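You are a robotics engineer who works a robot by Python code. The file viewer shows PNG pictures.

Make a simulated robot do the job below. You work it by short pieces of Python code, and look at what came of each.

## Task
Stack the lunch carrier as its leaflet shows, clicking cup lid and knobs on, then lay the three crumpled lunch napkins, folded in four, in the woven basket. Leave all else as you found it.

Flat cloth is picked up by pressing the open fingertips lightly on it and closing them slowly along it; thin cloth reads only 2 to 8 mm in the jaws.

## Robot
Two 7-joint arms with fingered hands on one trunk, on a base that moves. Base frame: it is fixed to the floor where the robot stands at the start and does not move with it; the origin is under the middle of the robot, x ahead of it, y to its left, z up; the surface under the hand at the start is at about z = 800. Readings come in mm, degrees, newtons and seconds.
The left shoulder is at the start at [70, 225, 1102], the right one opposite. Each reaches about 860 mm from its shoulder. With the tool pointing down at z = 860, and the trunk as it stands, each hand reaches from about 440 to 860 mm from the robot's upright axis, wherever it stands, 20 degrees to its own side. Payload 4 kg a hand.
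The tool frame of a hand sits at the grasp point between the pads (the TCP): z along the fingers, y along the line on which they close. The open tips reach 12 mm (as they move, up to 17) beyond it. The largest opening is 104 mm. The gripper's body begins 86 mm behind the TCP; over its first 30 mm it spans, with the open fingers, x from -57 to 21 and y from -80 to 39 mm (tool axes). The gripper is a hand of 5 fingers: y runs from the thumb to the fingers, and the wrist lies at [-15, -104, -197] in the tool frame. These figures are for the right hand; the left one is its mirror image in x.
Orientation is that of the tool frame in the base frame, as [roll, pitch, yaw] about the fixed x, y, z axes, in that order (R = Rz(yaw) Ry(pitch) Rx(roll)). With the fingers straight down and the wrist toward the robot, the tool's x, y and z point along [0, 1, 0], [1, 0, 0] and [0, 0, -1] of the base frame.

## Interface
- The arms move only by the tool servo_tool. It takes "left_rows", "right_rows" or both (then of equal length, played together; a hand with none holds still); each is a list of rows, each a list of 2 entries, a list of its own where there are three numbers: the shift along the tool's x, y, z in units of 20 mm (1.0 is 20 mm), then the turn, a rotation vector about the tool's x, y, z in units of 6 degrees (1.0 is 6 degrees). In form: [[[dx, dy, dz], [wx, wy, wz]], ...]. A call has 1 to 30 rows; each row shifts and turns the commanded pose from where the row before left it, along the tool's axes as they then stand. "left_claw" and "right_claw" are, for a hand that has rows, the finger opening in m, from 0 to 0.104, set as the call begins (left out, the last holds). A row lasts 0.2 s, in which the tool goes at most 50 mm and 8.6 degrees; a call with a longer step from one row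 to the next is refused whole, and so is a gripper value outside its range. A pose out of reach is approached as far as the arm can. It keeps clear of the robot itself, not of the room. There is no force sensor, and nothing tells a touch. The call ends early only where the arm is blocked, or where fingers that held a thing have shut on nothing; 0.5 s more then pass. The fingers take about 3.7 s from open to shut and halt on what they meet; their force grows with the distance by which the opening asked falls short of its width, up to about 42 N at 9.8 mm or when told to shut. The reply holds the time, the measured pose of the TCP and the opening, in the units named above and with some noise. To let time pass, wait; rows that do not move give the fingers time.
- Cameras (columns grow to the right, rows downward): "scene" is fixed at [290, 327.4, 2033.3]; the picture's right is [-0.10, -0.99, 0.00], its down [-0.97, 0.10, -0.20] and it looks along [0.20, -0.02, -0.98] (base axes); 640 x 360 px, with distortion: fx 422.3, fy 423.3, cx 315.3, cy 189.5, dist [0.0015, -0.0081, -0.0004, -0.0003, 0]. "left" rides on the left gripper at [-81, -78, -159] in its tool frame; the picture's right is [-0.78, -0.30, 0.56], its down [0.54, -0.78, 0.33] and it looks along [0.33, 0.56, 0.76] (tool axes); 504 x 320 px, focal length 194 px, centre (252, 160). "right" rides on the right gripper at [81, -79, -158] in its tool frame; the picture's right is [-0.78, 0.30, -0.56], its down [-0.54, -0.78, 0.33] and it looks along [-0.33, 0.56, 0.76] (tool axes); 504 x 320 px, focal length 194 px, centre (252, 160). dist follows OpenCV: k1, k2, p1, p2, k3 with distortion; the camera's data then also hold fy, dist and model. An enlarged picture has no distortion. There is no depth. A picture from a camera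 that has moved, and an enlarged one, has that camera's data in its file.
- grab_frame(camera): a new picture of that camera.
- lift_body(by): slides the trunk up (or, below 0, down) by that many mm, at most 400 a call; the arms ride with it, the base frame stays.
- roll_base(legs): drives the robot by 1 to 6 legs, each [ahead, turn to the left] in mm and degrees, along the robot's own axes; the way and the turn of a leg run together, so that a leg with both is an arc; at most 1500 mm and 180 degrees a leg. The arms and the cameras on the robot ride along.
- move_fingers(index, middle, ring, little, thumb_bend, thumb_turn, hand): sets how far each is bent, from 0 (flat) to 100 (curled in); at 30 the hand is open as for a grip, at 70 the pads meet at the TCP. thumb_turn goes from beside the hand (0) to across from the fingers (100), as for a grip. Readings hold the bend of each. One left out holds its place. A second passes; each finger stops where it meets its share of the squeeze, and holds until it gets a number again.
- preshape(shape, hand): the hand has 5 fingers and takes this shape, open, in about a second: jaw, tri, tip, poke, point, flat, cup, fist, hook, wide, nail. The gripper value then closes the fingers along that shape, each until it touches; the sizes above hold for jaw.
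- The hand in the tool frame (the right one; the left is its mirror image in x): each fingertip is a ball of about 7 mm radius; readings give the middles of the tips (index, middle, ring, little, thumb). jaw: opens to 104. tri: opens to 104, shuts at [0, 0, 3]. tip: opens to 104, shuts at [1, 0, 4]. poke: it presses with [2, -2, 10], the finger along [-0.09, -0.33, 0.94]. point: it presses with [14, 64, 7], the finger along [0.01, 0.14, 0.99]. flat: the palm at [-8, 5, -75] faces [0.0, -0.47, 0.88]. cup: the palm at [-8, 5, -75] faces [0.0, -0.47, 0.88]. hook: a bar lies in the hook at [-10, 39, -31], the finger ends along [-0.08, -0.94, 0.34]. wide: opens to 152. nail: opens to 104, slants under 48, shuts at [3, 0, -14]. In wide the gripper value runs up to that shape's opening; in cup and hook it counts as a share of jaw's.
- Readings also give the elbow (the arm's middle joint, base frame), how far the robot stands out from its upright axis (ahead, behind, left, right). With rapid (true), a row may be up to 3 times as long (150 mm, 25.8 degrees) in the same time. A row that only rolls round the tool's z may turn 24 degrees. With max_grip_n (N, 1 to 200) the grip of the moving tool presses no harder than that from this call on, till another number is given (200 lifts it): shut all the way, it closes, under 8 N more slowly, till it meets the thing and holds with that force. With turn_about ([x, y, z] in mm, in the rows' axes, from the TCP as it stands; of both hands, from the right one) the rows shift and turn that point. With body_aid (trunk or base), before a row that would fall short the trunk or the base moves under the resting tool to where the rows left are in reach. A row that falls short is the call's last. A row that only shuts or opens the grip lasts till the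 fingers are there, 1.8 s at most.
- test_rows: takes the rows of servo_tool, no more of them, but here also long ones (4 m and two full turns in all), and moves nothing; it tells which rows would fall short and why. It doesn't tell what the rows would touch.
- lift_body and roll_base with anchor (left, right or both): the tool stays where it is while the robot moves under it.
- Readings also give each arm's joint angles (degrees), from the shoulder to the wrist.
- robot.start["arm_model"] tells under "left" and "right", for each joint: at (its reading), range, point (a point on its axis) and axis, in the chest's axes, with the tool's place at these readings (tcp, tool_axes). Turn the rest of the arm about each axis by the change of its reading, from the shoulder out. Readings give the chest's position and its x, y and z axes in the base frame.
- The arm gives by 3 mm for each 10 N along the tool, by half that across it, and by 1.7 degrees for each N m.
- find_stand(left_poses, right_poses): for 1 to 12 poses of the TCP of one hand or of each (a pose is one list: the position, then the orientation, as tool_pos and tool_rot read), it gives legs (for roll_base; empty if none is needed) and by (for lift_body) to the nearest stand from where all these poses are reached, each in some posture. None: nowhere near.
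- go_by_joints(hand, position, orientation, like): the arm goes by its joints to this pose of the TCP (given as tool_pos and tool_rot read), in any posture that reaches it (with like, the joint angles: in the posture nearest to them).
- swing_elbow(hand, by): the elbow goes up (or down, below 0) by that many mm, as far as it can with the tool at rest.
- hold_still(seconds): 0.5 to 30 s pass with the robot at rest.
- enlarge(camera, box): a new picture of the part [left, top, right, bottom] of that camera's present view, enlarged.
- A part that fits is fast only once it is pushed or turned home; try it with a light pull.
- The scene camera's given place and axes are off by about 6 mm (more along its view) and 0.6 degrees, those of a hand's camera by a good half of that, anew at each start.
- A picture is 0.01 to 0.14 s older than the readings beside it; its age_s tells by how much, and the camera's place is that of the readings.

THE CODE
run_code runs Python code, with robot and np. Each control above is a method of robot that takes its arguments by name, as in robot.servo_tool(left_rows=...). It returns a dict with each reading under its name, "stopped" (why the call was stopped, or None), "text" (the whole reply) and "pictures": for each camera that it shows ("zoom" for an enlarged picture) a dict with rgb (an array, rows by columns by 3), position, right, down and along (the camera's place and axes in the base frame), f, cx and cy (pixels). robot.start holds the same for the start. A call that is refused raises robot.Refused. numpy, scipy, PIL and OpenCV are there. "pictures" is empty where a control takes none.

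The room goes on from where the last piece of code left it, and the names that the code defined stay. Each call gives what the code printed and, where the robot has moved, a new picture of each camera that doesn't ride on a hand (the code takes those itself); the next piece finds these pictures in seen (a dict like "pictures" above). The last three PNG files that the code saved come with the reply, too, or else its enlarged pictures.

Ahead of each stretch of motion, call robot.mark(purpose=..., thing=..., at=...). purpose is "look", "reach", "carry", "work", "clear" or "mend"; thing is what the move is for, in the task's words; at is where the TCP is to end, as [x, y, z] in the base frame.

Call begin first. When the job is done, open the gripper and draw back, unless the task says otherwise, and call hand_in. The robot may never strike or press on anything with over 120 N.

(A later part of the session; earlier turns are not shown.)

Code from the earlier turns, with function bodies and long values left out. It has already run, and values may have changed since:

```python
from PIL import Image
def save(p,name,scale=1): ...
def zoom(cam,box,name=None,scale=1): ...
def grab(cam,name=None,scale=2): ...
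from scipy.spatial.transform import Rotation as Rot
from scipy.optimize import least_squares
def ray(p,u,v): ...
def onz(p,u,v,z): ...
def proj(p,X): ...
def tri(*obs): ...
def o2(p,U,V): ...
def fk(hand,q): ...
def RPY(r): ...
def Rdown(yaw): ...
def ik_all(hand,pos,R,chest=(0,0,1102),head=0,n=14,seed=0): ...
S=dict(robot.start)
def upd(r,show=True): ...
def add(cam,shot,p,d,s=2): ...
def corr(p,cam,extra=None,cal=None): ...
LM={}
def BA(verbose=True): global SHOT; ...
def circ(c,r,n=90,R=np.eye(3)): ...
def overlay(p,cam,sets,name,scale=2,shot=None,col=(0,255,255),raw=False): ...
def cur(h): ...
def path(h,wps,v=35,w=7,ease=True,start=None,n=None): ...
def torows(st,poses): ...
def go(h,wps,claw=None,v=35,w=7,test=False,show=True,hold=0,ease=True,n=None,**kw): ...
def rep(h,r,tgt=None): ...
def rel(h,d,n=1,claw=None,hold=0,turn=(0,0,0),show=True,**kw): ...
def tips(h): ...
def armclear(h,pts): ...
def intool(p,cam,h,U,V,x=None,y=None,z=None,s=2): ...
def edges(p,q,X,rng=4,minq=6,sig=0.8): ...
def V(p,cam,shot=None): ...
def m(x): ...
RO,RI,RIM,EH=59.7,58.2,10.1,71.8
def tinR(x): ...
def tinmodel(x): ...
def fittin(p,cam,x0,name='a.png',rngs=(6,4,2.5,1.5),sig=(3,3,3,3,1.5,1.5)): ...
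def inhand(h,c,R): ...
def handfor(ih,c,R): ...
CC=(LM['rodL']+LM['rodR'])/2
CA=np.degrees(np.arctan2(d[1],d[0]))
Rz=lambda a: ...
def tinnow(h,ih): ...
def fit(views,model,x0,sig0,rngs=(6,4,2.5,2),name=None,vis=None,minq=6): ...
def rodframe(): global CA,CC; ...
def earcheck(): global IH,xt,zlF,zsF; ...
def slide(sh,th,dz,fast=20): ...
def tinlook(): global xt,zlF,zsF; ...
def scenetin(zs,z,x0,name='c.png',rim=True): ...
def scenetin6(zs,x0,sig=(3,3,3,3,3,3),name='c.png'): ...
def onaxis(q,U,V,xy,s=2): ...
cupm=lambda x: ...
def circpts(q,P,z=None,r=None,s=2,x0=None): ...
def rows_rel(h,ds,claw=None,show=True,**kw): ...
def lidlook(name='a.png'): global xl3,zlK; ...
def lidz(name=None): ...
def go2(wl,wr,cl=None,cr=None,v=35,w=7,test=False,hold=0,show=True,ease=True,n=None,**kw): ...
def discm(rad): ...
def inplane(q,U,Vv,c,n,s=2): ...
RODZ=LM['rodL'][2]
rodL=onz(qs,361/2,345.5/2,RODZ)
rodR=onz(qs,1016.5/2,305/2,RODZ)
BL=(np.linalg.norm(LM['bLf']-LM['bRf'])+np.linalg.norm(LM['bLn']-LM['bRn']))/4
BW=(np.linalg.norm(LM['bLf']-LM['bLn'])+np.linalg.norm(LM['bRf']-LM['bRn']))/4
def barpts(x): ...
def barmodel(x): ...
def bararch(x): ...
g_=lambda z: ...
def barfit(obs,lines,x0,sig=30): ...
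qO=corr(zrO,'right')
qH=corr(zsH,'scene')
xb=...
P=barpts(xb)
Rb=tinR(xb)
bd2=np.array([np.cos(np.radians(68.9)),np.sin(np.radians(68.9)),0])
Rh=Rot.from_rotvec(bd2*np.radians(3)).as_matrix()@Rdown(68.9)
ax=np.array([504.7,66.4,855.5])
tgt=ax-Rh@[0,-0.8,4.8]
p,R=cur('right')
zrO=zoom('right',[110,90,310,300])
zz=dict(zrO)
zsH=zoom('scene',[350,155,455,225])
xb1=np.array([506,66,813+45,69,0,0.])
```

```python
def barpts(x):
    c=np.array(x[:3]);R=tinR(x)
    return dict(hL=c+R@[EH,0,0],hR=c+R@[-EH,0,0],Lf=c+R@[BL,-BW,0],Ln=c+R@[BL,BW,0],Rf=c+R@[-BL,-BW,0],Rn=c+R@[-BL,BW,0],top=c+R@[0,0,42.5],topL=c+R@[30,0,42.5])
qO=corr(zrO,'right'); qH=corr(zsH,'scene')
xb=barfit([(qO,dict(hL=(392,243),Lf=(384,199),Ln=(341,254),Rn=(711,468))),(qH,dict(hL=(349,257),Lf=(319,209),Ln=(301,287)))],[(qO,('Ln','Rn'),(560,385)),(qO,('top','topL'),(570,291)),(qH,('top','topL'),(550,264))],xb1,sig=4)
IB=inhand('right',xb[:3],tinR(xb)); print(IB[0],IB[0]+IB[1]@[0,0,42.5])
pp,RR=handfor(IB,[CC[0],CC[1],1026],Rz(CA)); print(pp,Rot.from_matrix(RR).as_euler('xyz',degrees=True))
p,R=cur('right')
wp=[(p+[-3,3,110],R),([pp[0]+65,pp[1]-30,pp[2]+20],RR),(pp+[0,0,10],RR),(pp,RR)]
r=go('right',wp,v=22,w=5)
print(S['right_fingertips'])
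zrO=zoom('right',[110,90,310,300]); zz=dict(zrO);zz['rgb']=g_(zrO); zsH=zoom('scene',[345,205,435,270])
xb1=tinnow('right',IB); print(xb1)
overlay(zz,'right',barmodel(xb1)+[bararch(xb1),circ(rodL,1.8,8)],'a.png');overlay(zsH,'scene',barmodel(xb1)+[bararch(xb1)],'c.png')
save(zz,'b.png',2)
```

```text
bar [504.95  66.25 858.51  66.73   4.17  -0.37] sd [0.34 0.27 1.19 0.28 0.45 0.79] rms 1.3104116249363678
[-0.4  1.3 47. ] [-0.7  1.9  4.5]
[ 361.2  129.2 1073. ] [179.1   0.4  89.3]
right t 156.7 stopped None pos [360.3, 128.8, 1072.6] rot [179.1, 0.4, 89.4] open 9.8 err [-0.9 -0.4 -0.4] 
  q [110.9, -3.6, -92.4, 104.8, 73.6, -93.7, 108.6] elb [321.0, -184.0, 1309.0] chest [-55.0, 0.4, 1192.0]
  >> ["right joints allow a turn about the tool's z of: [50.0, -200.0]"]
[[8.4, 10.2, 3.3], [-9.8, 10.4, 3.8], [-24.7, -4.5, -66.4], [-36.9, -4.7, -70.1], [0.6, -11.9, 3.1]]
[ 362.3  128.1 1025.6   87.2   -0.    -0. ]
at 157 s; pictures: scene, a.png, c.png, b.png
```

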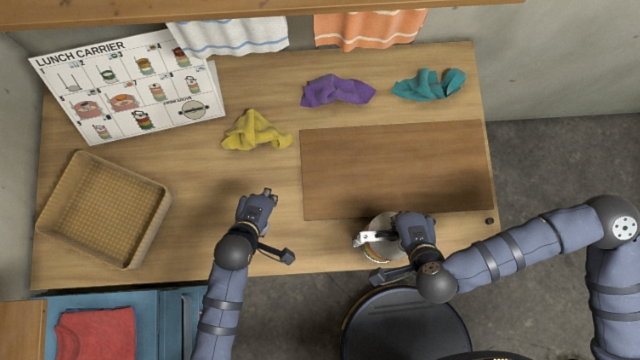

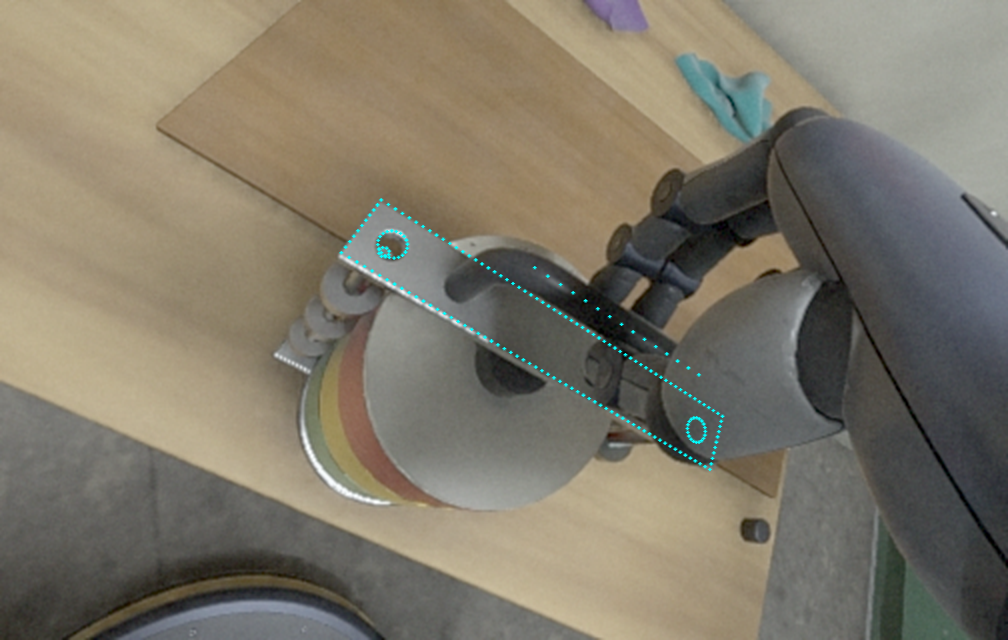

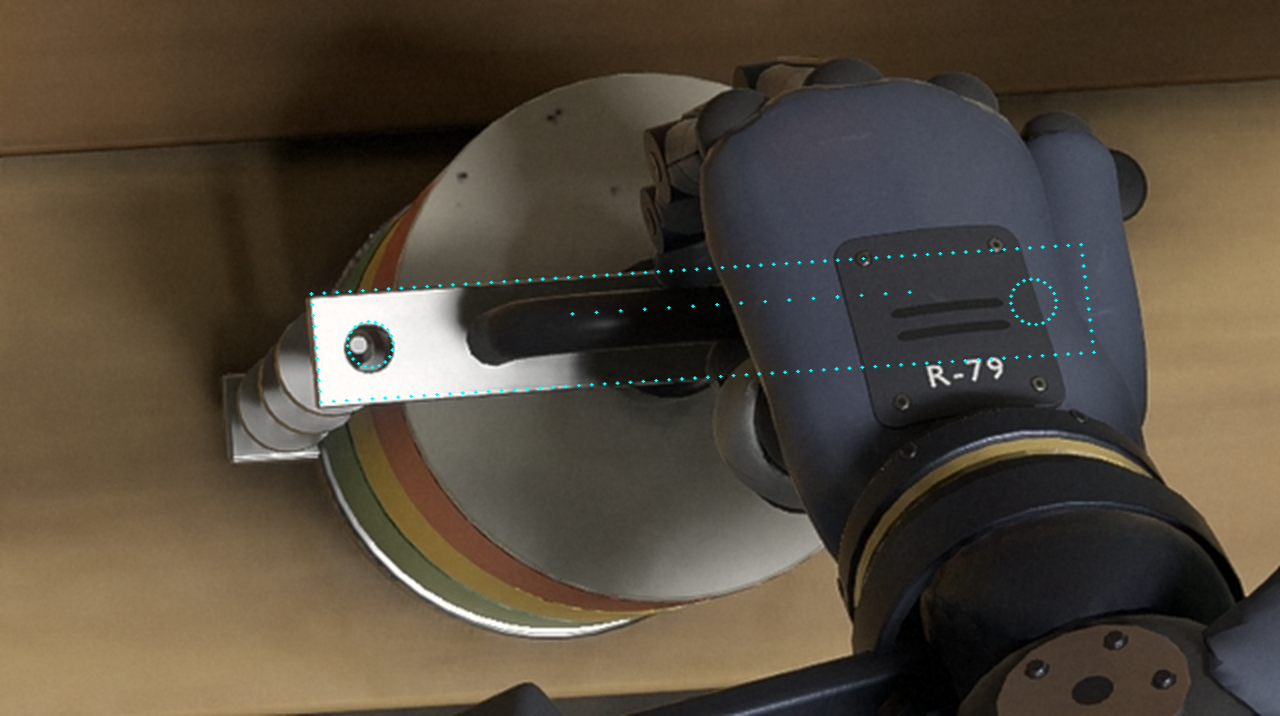

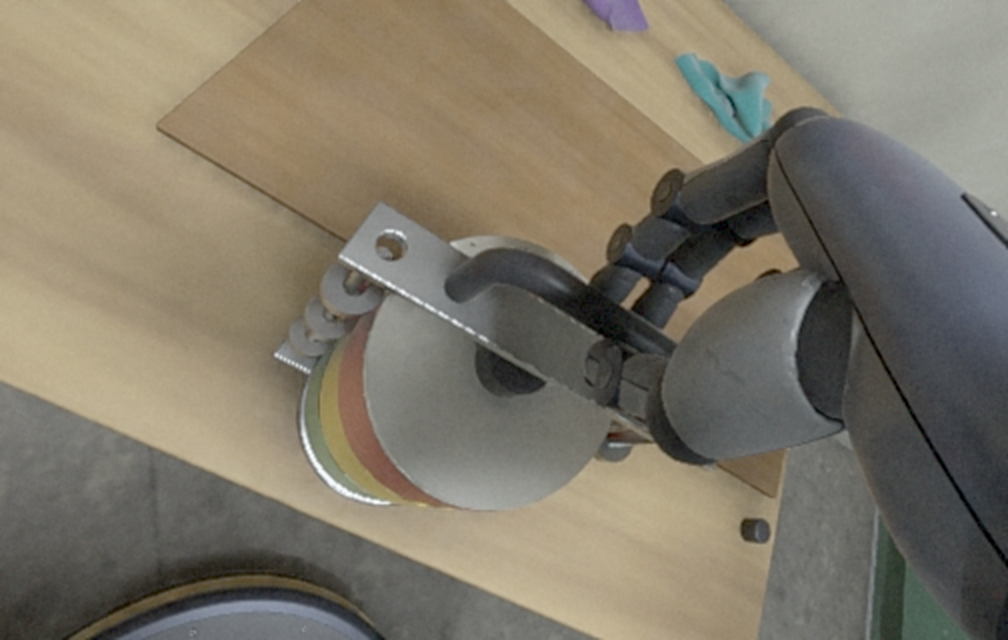

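```python
qO=corr(zrO,'right'); qH=corr(zsH,'scene')
def visb(vi,ci,i,p):
    if ci==2: return False
    return p[0]<315 if vi==0 else (p[0]<285 or (352<p[0]<360 and p[1]>229))
xb=fit([(zsH,qH),(zz,qO)],barmodel,xb1,np.array([2,2,2,2,1,2.]),rngs=(3,2,1.5),vis=visb,minq=3,name=['c.png','a.png'])
xb_=barfit([(qO,dict(hL=(391,245),Lf=(383,202),Ln=(340,256),Rn=(711,468))),(qH,dict(hL=(369,347),Lf=(311,297),Ln=(320,406)))],[(qH,('Ln','Rn'),(600,385)),(qH,('Lf','Rf'),(600,276))],xb1,sig=2)
rL2=onz(qH,358/2,345/2,RODZ); dsh=rL2-rodL; print('rod moved',dsh); rodL=rL2; rodR=rodR+[0,dsh[1],0]; rodframe()
for x_ in (xb,xb_):
    P=barpts(x_); print(rodL[:2]-P['hL'][:2],rodR[:2]-P['hR'][:2],P['hL'][2],P['hR'][2])
```

```text
fit [ 361.87  128.22 1026.18   87.57    1.85   -0.49] sd [0.09 0.06 0.27 0.09 0.53 0.25] n 145 inl 131
bar [ 362.29  128.14 1025.67   87.63   -1.5     0.43] sd [0.19 0.14 0.61 0.16 1.72 0.4 ] rms 0.7865087535465821
rod moved [0.2 0.6 0. ]
[2.  0.9] [0.7 0.9] 1026.7912203799042 1025.5706835663882
[1.7 1. ] [0.2 1. ] 1025.1348157723132 1026.2145020002072
at 157 s; pictures: c.png, a.png
```

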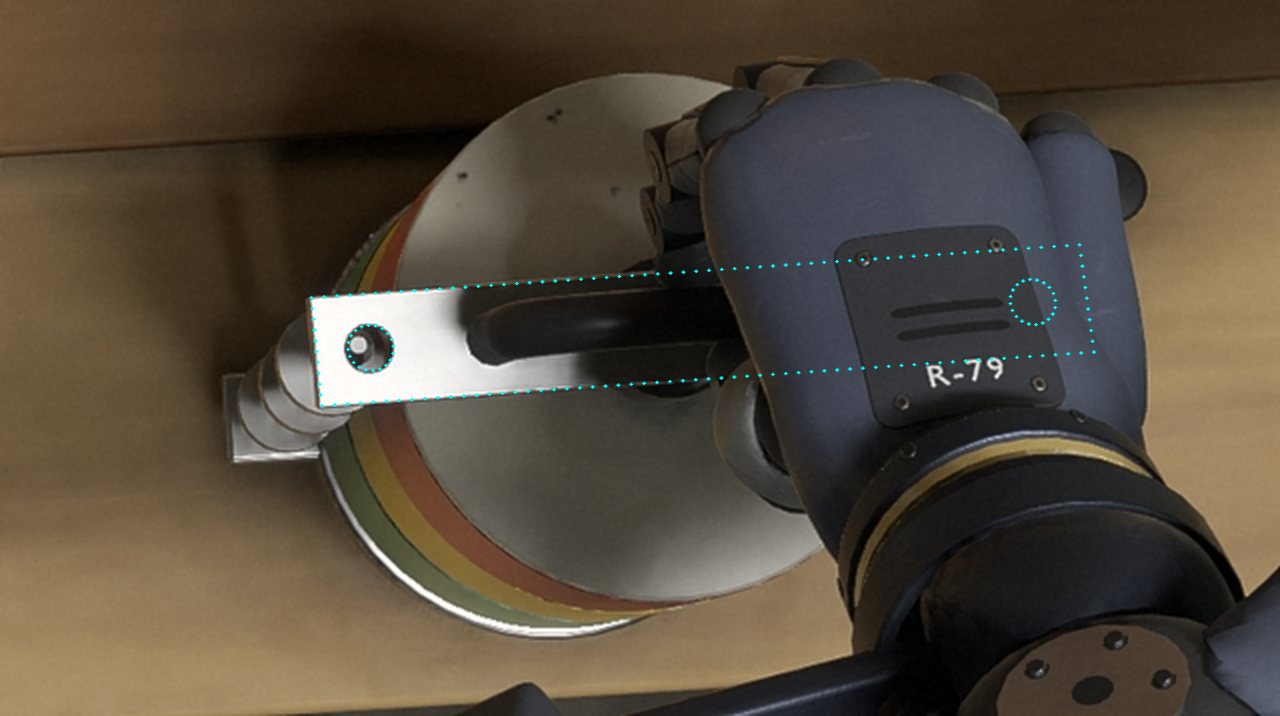

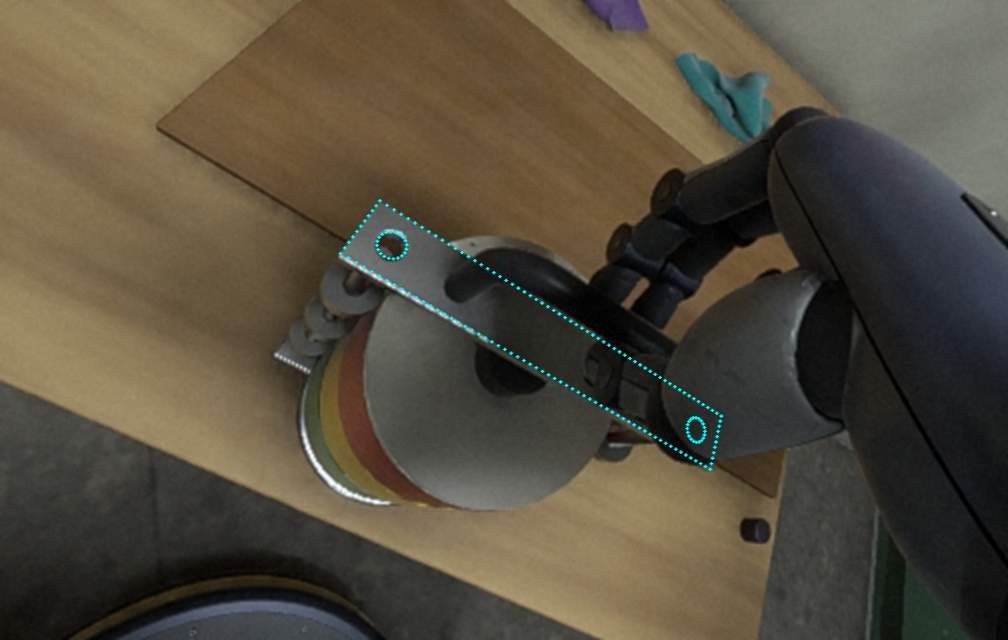

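```python
xb=np.array([362.1,128.2,1026,87.6,0,0]); IB=inhand('right',xb[:3],tinR(xb))
pp,RR=handfor(IB,[CC[0],CC[1],1022],Rz(CA))
ps=[(pp+[0,0,dz],RR) for dz in (0,-2,-4.5,-7,-10,-13)]
r=robot.servo_tool(right_rows=torows(cur('right'),ps)); upd(r,False); rep('right',r,ps[-1][0])
def barlook():
    global zrO,zz,zsH,xb1
    zrO=zoom('right',[110,90,310,300]); zz=dict(zrO);zz['rgb']=g_(zrO); zsH=zoom('scene',[345,205,435,270])
    xb1=tinnow('right',IB); print(xb1)
    overlay(zz,'right',barmodel(xb1)+[bararch(xb1)],'a.png');overlay(zsH,'scene',barmodel(xb1)+[bararch(xb1)],'c.png')
barlook()
```

```text
right t 158.4 stopped None pos [361.8, 130.2, 1055.3] rot [179.2, 0.4, 88.9] open 9.8 err [ 0.4  0.5 -0.3] 
  q [108.3, -4.3, -93.6, 104.8, 71.0, -94.0, 109.8] elb [326.0, -181.0, 1295.0] chest [-54.8, 0.4, 1193.4]
  >> ["right joints allow a turn about the tool's z of: [50.0, -200.0]"]
[ 363.5  129.6 1008.7   87.1    0.1    0. ]
at 158 s; pictures: scene, a.png, c.png
```

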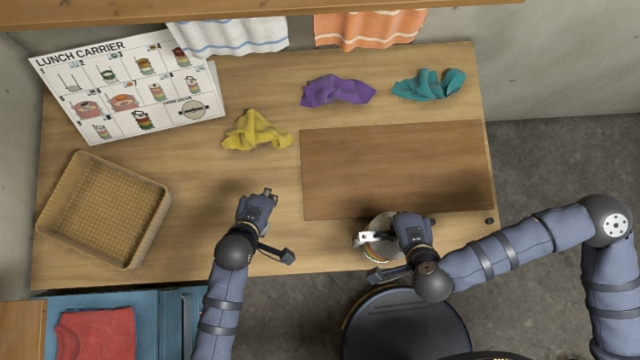

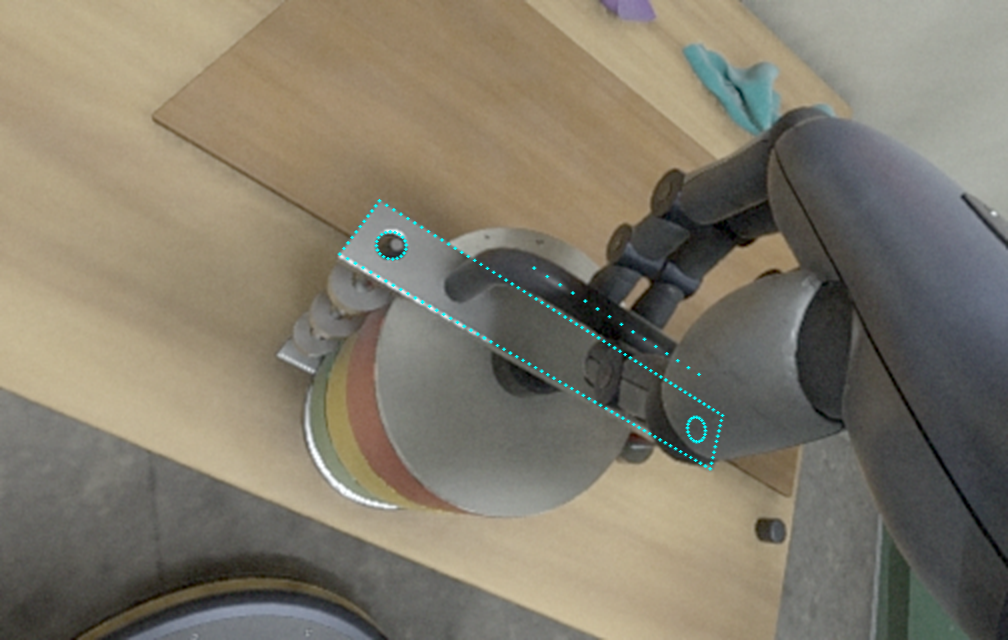

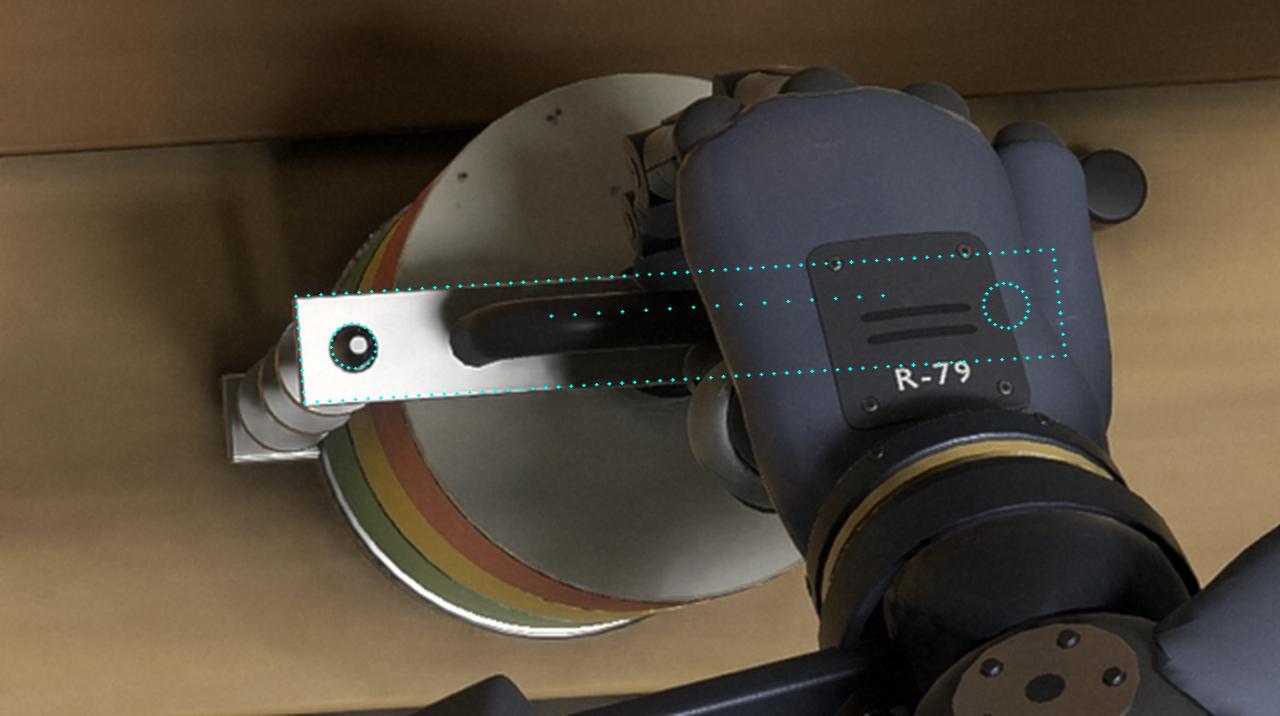

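```python
r=rows_rel('right',[[0,-0.3,-3],[0,0,-4],[0,0,-3],[0,0,-2],[0,0,-1.5]])
barlook()
```

```text
right t 159.7 stopped None pos [361.9, 129.6, 1041.9] rot [179.2, 0.4, 88.9] open 9.8 err [ 0.1 -0.3  0.1] 
  q [107.1, -4.4, -94.9, 105.3, 69.6, -93.3, 110.8] elb [328.0, -180.0, 1288.0] chest [-54.9, 0.4, 1193.3]
  >> ["right joints allow a turn about the tool's z of: [60.0, -200.0]"]
[363.6 129.  995.3  87.1   0.1   0. ]
at 160 s; pictures: scene, a.png, c.png
```

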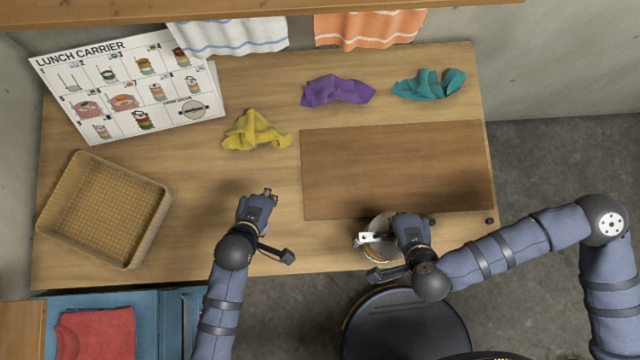

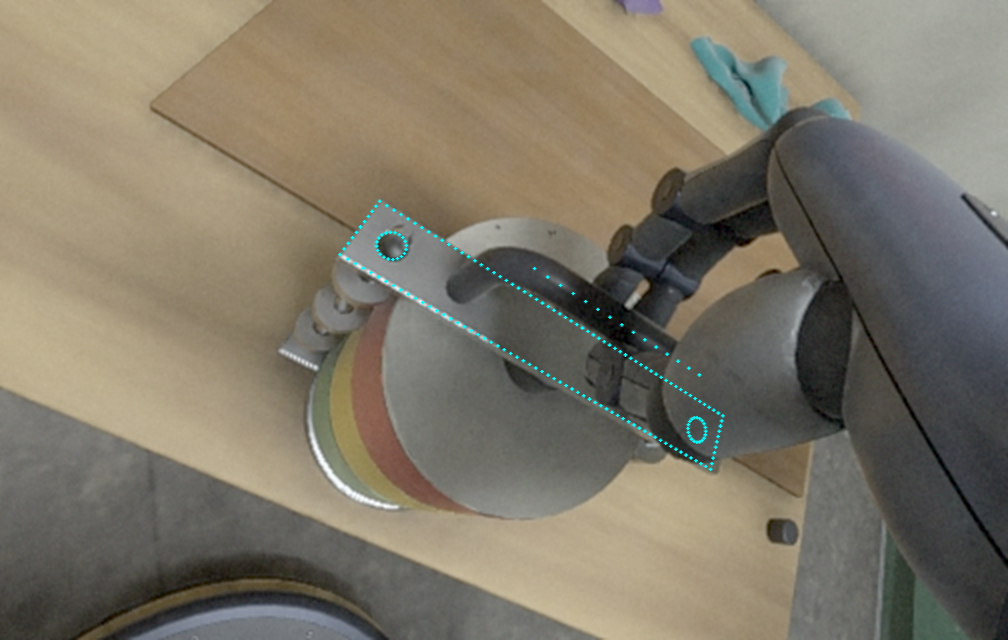

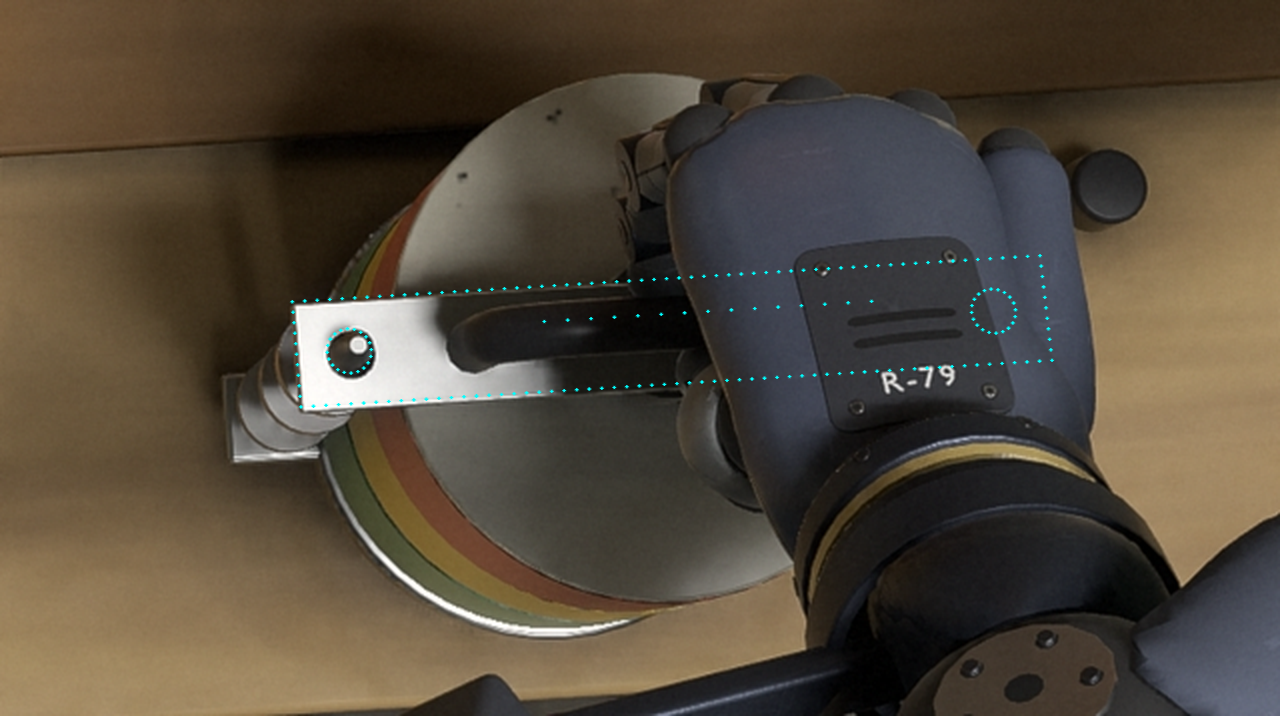

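```python
robot.mark(purpose="clear",thing="handle",at=[362,129,1075])
r=rel('right',[0,0,0],claw=30,hold=2,show=False)
p,R=cur('right'); k1=LM['k1']
robot.mark(purpose="reach",thing="first knob",at=[401,-25,815])
r=go('right',[(p+[0,0,22],R),(p+[10,-50,35],98),([398,-28,1010],122),([k1[0],k1[1],900],130),([k1[0],k1[1],850],130)],v=32,claw=34)
print(armclear('right',[rodL,rodR]))
zrK=zoom('right',[170,135,290,250],'a.png',2); prK=grab('right','b.png')
zsG=zoom('scene',[345,205,435,270],'c.png',2)
```

```text
right t 164.8 stopped None pos [401.0, -25.6, 849.3] rot [-180.0, 0.2, 129.6] open 33.5 err [-0.3 -0.3 -0.7] 
  q [80.4, 34.8, -107.3, 117.3, 37.8, -51.9, 62.9] elb [292.0, -398.0, 1139.0] chest [-55.0, 0.2, 1192.1]
  >> ["right joints allow a turn about the tool's z of: [120.0, -30.0]"]
[308, 166]
at 165 s; pictures: scene, a.png, b.png, c.png
```

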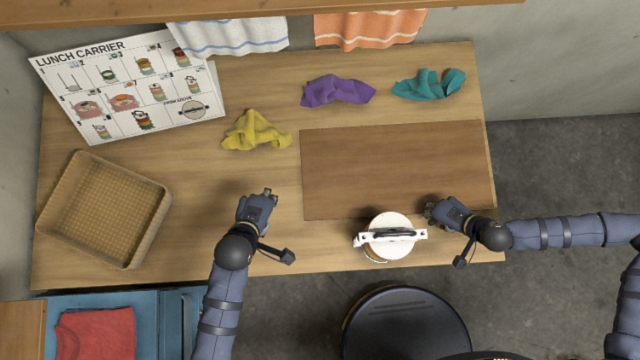

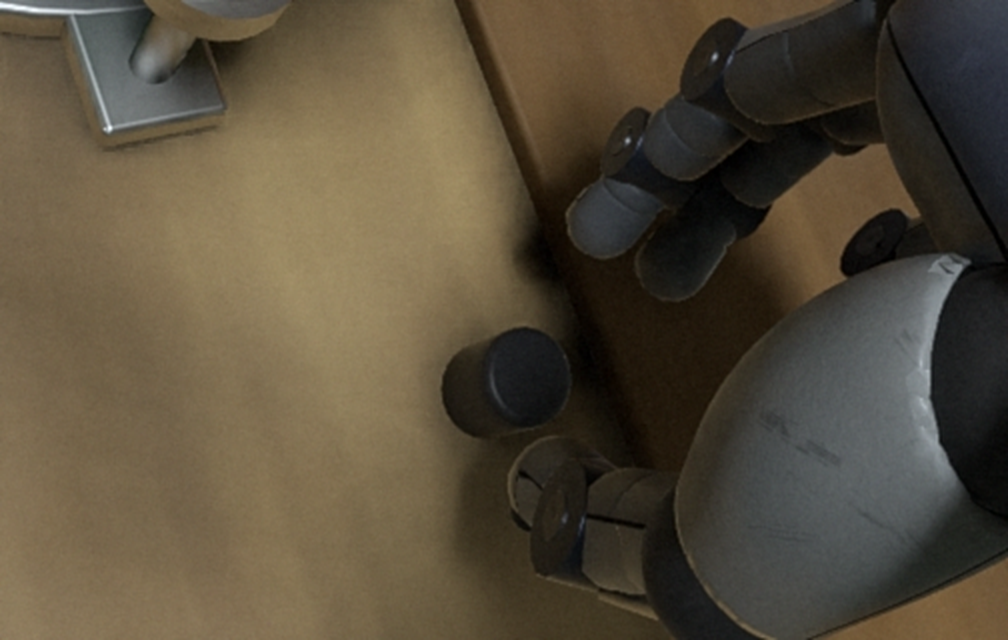

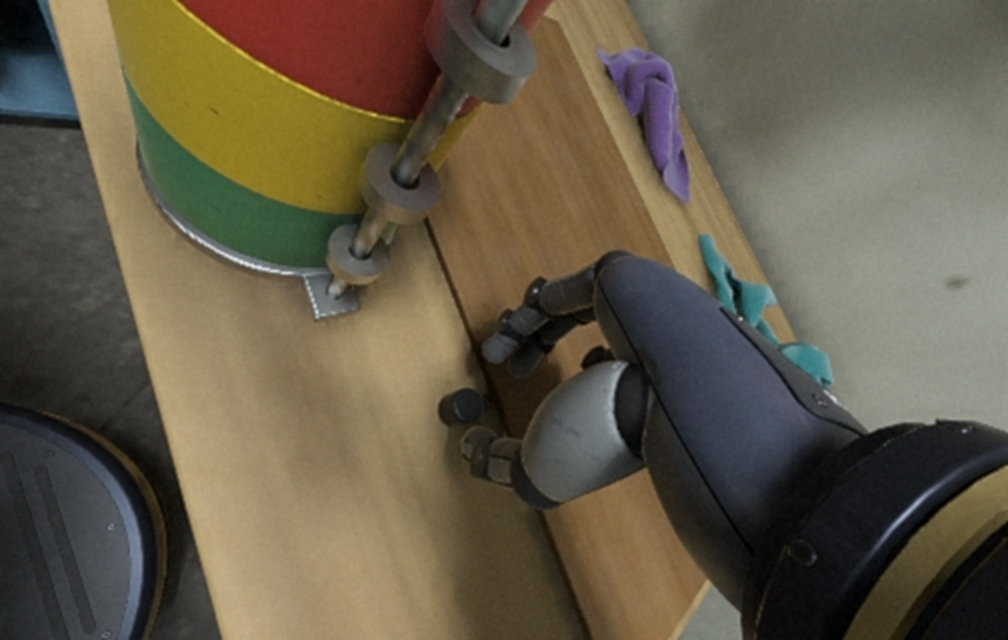

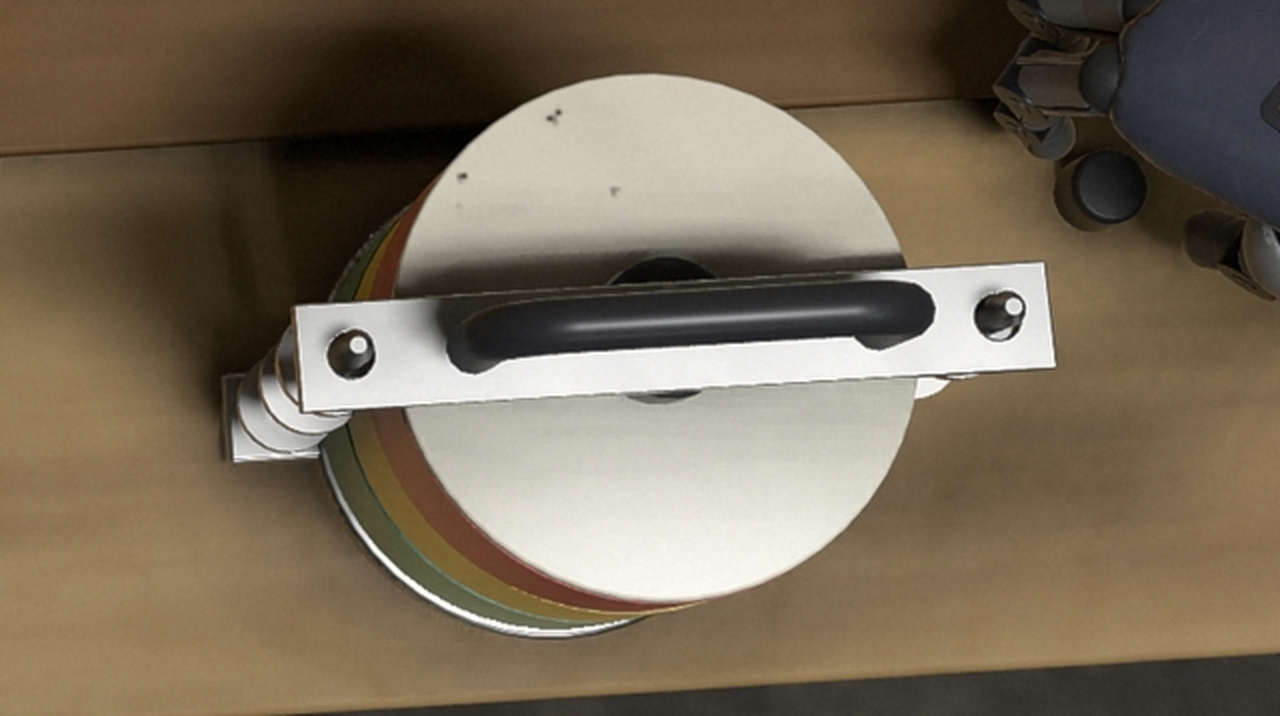

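```python
qs=corr(zsG,'scene'); rodL=onz(qs,358/2,345/2,RODZ); rodR=onz(qs,1013.5/2,304.5/2,RODZ); rodframe(); print(rodL,rodR)
qK=corr(zrK,'right')
print(tri((qK,528/2,377/2),(qs,1108.5/2,186.5/2)))
P=[(486,378),(496,344),(526,327),(556,338),(571,372),(561,407),(530,427),(499,415)]
for z in (819,822): print(z,circpts(qK,P,z=z))
kx,_=circpts(qK,P,z=821)
overlay(zrK,'right',[circ([kx[0],kx[1],821],kx[2],30),circ([kx[0],kx[1],800],kx[2],30)],'a.png')
print(onz(qs,1108.5/2,186.5/2,821), 75/2/zsG['f']*((onz(qs,1108.5/2,186.5/2,821)-qs['position'])@qs['along']))
```

```text
[ 366.9  200.8 1013. ] [ 359.7   57.4 1013. ]
(array([401.8, -25.7, 816.4]), [0.61, 0.61])
819 (array([401. , -25.9,   9.7]), array([-0.2, -0.4, -0. ,  0.5,  0. , -0.6,  0.1,  0.5]))
822 (array([399.2, -25.7,   9.5]), array([-0.2, -0.4, -0. ,  0.5,  0. , -0.6,  0.1,  0.5]))
[401.1 -23.7 821. ] 19.567435496223137
at 165 s; pictures: a.png
```

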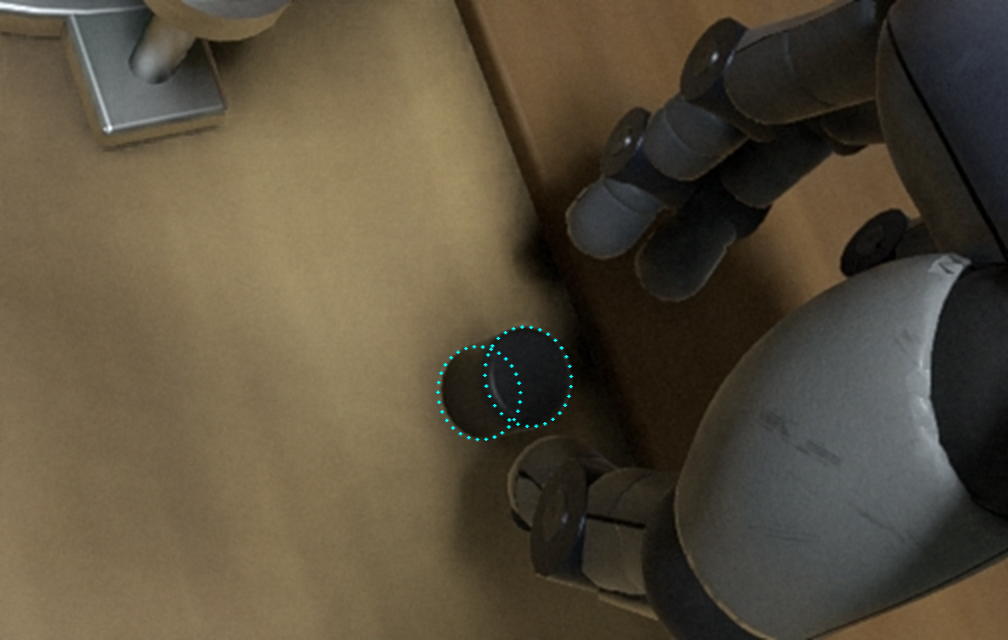

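```python
Rk=Rdown(130); tgt=np.array([401.2,-25.4,815.8])-Rk@[0,0.5,0]
r=go('right',[(tgt,130)],v=12,claw=30,show=False)
r=rel('right',[0,0,0],claw=8,hold=4,max_grip_n=16)
print(S['right_fingertips'])
zrJ=zoom('right',[170,135,290,215]); Image.fromarray(g_(zrJ)).resize((1008,640),Image.LANCZOS).save('a.png')
robot.mark(purpose="carry",thing="first knob",at=[360,57,1015])
p,R=cur('right')
r=go('right',[(p+[0,0,60],R)],v=20)
print(S['right_fingertips'])
zrK=zoom('right',[170,135,290,215]); Image.fromarray(g_(zrK)).resize((1008,640),Image.LANCZOS).save('b.png')
```

```text
right t 168.1 stopped None pos [401.3, -26.1, 816.6] rot [-180.0, 0.2, 130.1] open 14.4 err None 
  q [76.7, 33.9, -109.1, 114.1, 33.2, -49.1, 63.7] elb [290.0, -393.1, 1121.0] chest [-55.1, 0.2, 1192.7]
  >> ["right joints allow a turn about the tool's z of: [130.0, -30.0]"]
[[8.6, 15.1, 4.1], [-9.2, 12.6, 3.9], [-24.4, -6.1, -63.9], [-37.1, -5.7, -69.4], [0.0, -13.3, 1.5]]
right t 169.5 stopped None pos [401.8, -26.2, 876.6] rot [-180.0, 0.2, 130.1] open 14.4 err [ 0.5 -0.1  0. ] 
  q [84.7, 35.4, -107.1, 119.3, 42.4, -52.5, 61.8] elb [293.0, -401.0, 1160.0] chest [-55.1, 0.1, 1191.7]
  >> ["right joints allow a turn about the tool's z of: [120.0, -30.0]"]
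[[8.6, 15.1, 4.1], [-9.2, 12.6, 3.9], [-25.1, -5.0, -64.8], [-37.6, -6.5, -70.8], [0.0, -13.3, 1.5]]
at 170 s; pictures: scene, a.png, b.png
```

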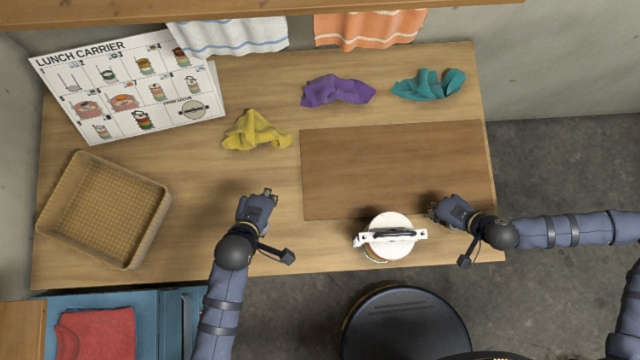

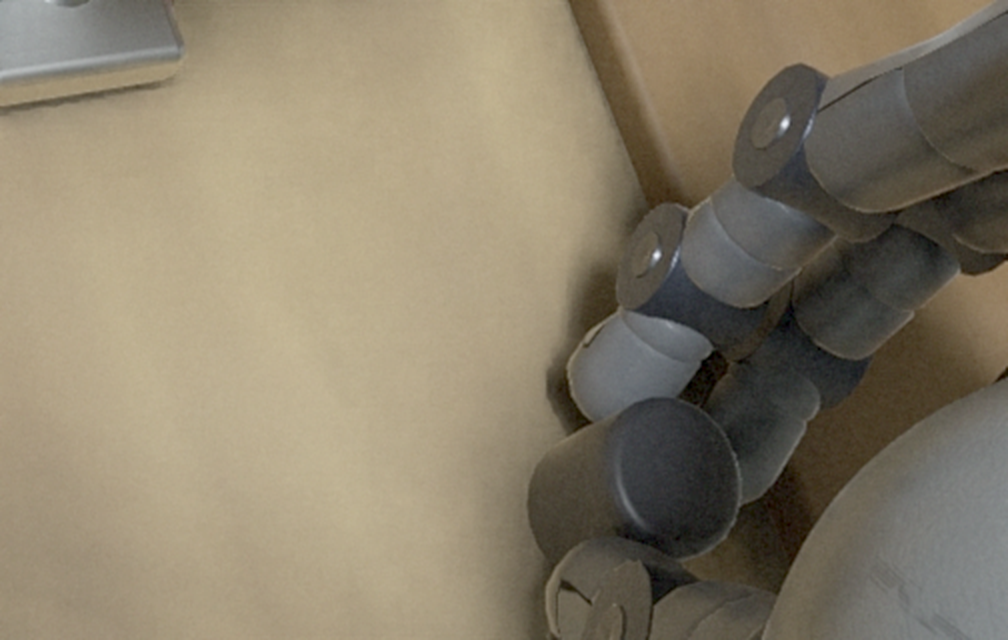

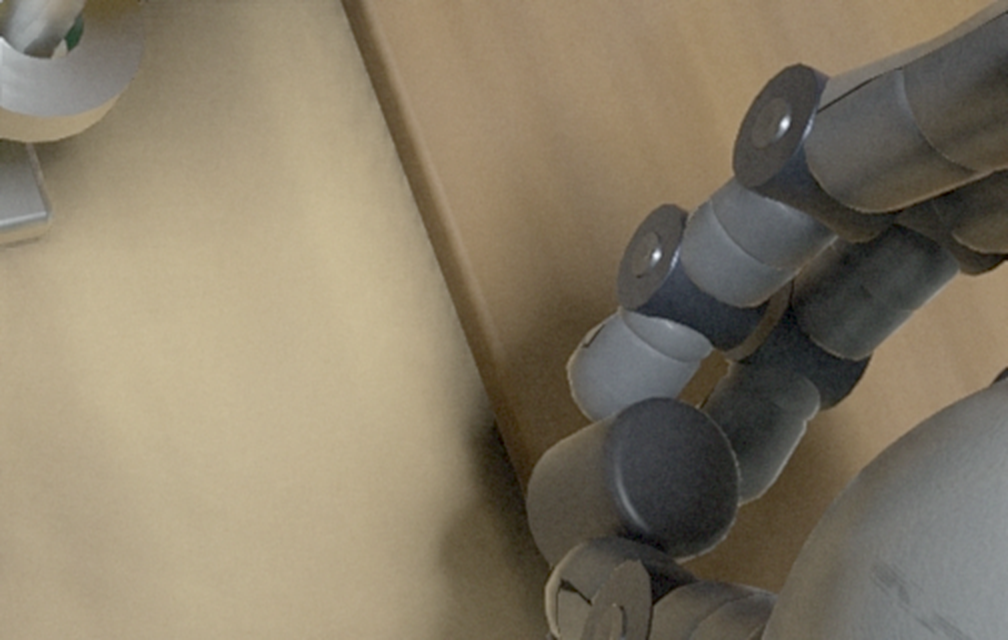

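```python
KR,KH=9.75,19
def knobfit(zr,top,bot,ztop=-1.9,name=None):
    q=corr(zr,'right'); p,R=cur('right')
    def plane(P,z): 
        out=[]
        for U,Vv in P:
            o,d=ray(q,U/2,Vv/2); o=R.T@(o-p); d=R.T@d; out.append((o+d*(z-o[2])/d[2])[:2])
        return np.array(out)
    T=plane(top,ztop);B=plane(bot,ztop+KH-0.7)
    ct=least_squares(lambda x:np.linalg.norm(T-x[:2],axis=1)-x[2],[*T.mean(0),KR]).x
    cb=least_squares(lambda x:np.r_[np.linalg.norm(B-x,axis=1)-ct[2],(x-ct[:2])*.05],ct[:2]).x
    with np.printoptions(precision=2): print('top',ct,'bottom',cb)
    if name:
        zz=dict(zr);zz['rgb']=g_(zr); overlay(zz,'right',[p+circ([ct[0],ct[1],ztop],ct[2],30)@R.T,p+circ([cb[0],cb[1],ztop+KH-.7],ct[2],30)@R.T],name)
    return ct,cb
ct,cb=knobfit(zrK,[(607,450),(625,408),(660,397),(700,408),(728,440),(739,485),(731,525),(700,553),(670,556),(630,530),(612,492)],[(527,500),(532,475),(545,453),(531,530),(543,555)],name='a.png')
```

```text
top [0.35 2.75 9.81] bottom [0.57 1.59]
at 170 s; pictures: a.png
```

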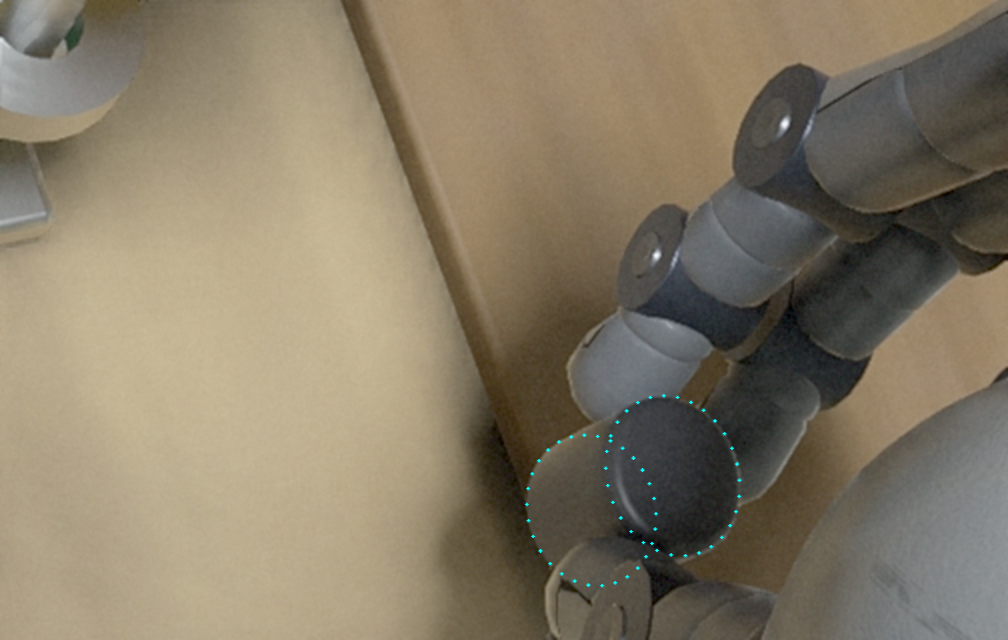

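```python
kih=np.array([0.65,1.8,17.1])
Rk=Rdown(128)@Rot.from_rotvec(np.radians([-2,0,0])).as_matrix()
print('axis in world',Rk@(np.array([0.6,1.8,17.1])-[0.35,2.6,-1.9])/19)
tgt=rodR+[0,0,6]-Rk@kih
p,R=cur('right')
r=go('right',[(p+[-3,3,110],R),(tgt+[8,-22,16],Rk),(tgt+[0,0,8],Rk),(tgt,Rk)],v=26)
p,R=cur('right'); kb=p+R@kih; kt=p+R@[0.35,2.6,-1.9]; print(kb,kt)
zrK=zoom('right',[170,135,290,215]); zz=dict(zrK);zz['rgb']=g_(zrK)
overlay(zz,'right',[circ(kb,KR,24),circ(kt,KR,24),circ(rodR,1.8,8),circ(rodR-[0,0,18],4.9,16)],'a.png')
zsK=zoom('scene',[390,212,450,252]); zz=dict(zsK);zz['rgb']=g_(zsK)
overlay(zz,'scene',[circ(kb,KR,24),circ(kt,KR,24),circ(rodR,1.8,8)],'c.png')
```

```text
axis in world [-0.  0. -1.]
right t 172.2 stopped None pos [357.9, 54.3, 1036.7] rot [178.0, -0.4, 128.2] open 14.4 err [-0.3 -1.1  0.7] 
  q [104.1, 22.6, -95.5, 124.5, 63.7, -66.9, 72.7] elb [318.0, -333.0, 1266.0] chest [-55.1, -0.3, 1191.5]
  >> ["right joints allow a turn about the tool's z of: [120.0, -220.0]"]
[ 359.3   56.4 1019.7] [ 359.7   56.1 1038.7]
at 172 s; pictures: scene, a.png, c.png
```

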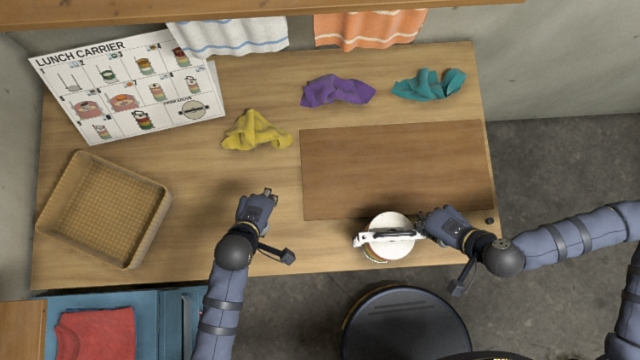

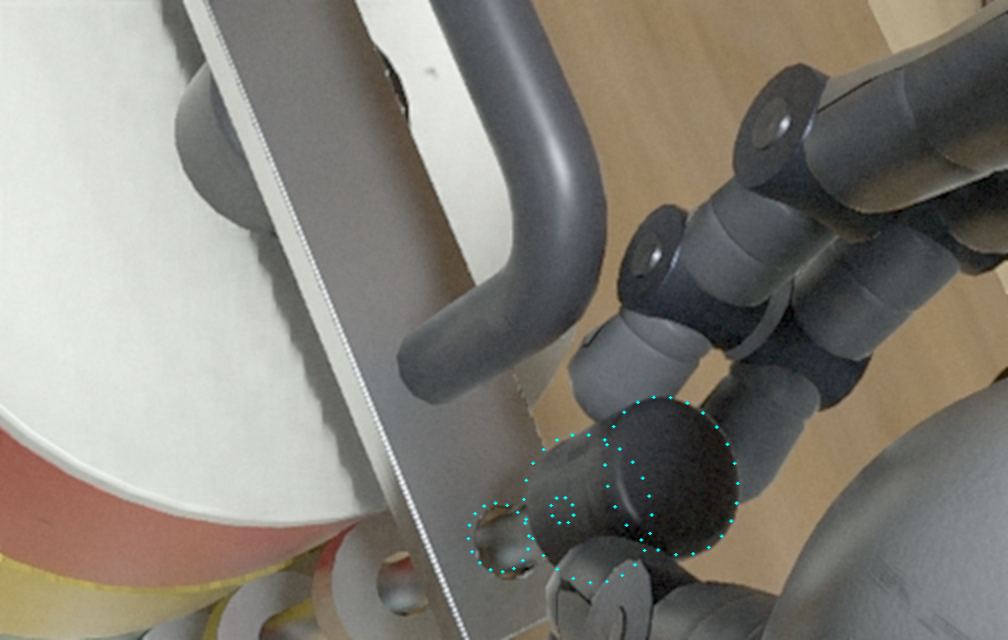

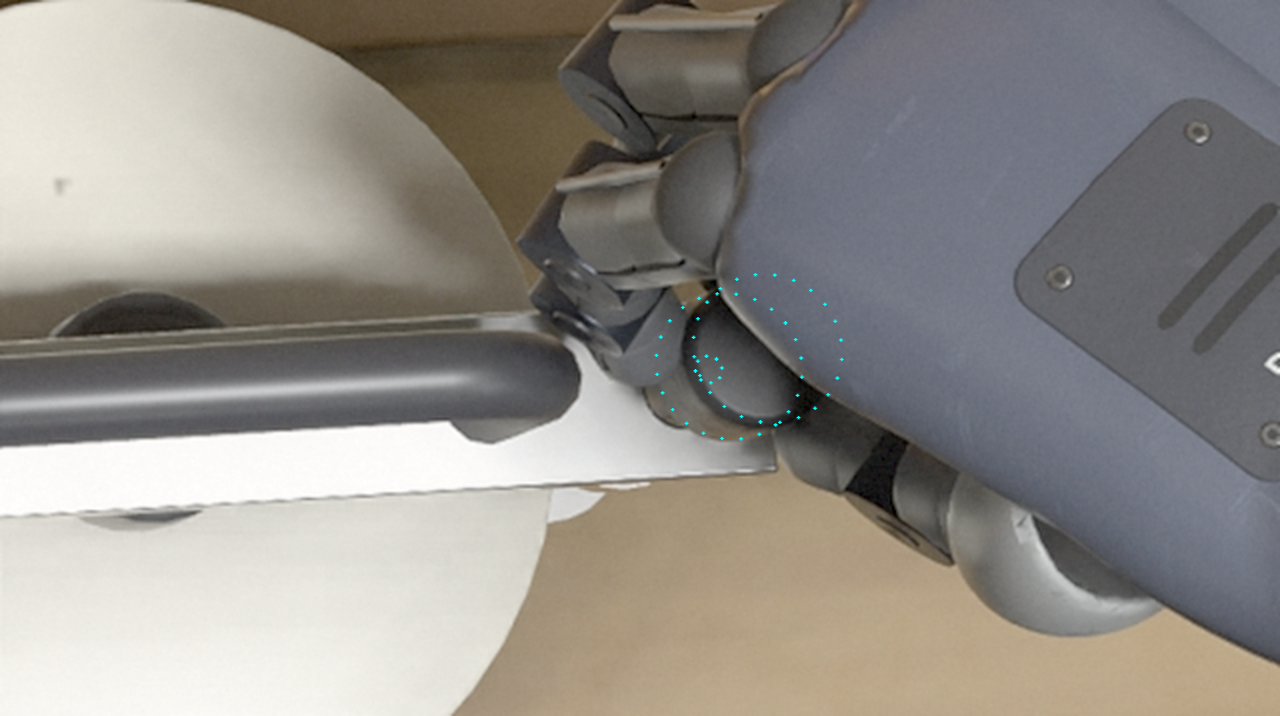

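```python
def knoblook(rod,box=[390,212,450,252]):
    global zrK,zsK
    p,R=cur('right'); kb=p+R@kih; kt=p+R@kit; print('if rigid: bottom',kb,'top',kt,S['right_fingertips'][:2],S['right_fingertips'][4])
    zrK=zoom('right',[170,140,290,220]); zz=dict(zrK);zz['rgb']=g_(zrK)
    overlay(zz,'right',[circ(kb,KR,24),circ(kt,KR,24)],'a.png')
kit=np.array([0.35,2.6,-1.9])
r=rows_rel('right',[[0.4,0.6,-2],[0,0,-2],[0,0,-2.5],[0,0,-3],[0,0,-3],[0,0,-3],[0,0,-2.5]])
knoblook(rodR)
```

```text
right t 174.0 stopped None pos [358.4, 55.3, 1018.8] rot [178.0, -0.4, 128.2] open 14.4 err [0.1 0.4 0.1] 
  q [102.0, 22.2, -97.0, 124.7, 60.3, -66.5, 73.8] elb [321.0, -331.0, 1254.0] chest [-55.1, -0.0, 1191.5]
  >> ["right joints allow a turn about the tool's z of: [120.0, -220.0]"]
if rigid: bottom [ 359.8   57.4 1001.8] top [ 360.2   57.1 1020.8] [[7.8, 13.8, 3.5], [-9.2, 12.6, 3.9]] [0.0, -13.3, 1.5]
at 174 s; pictures: scene, a.png
```

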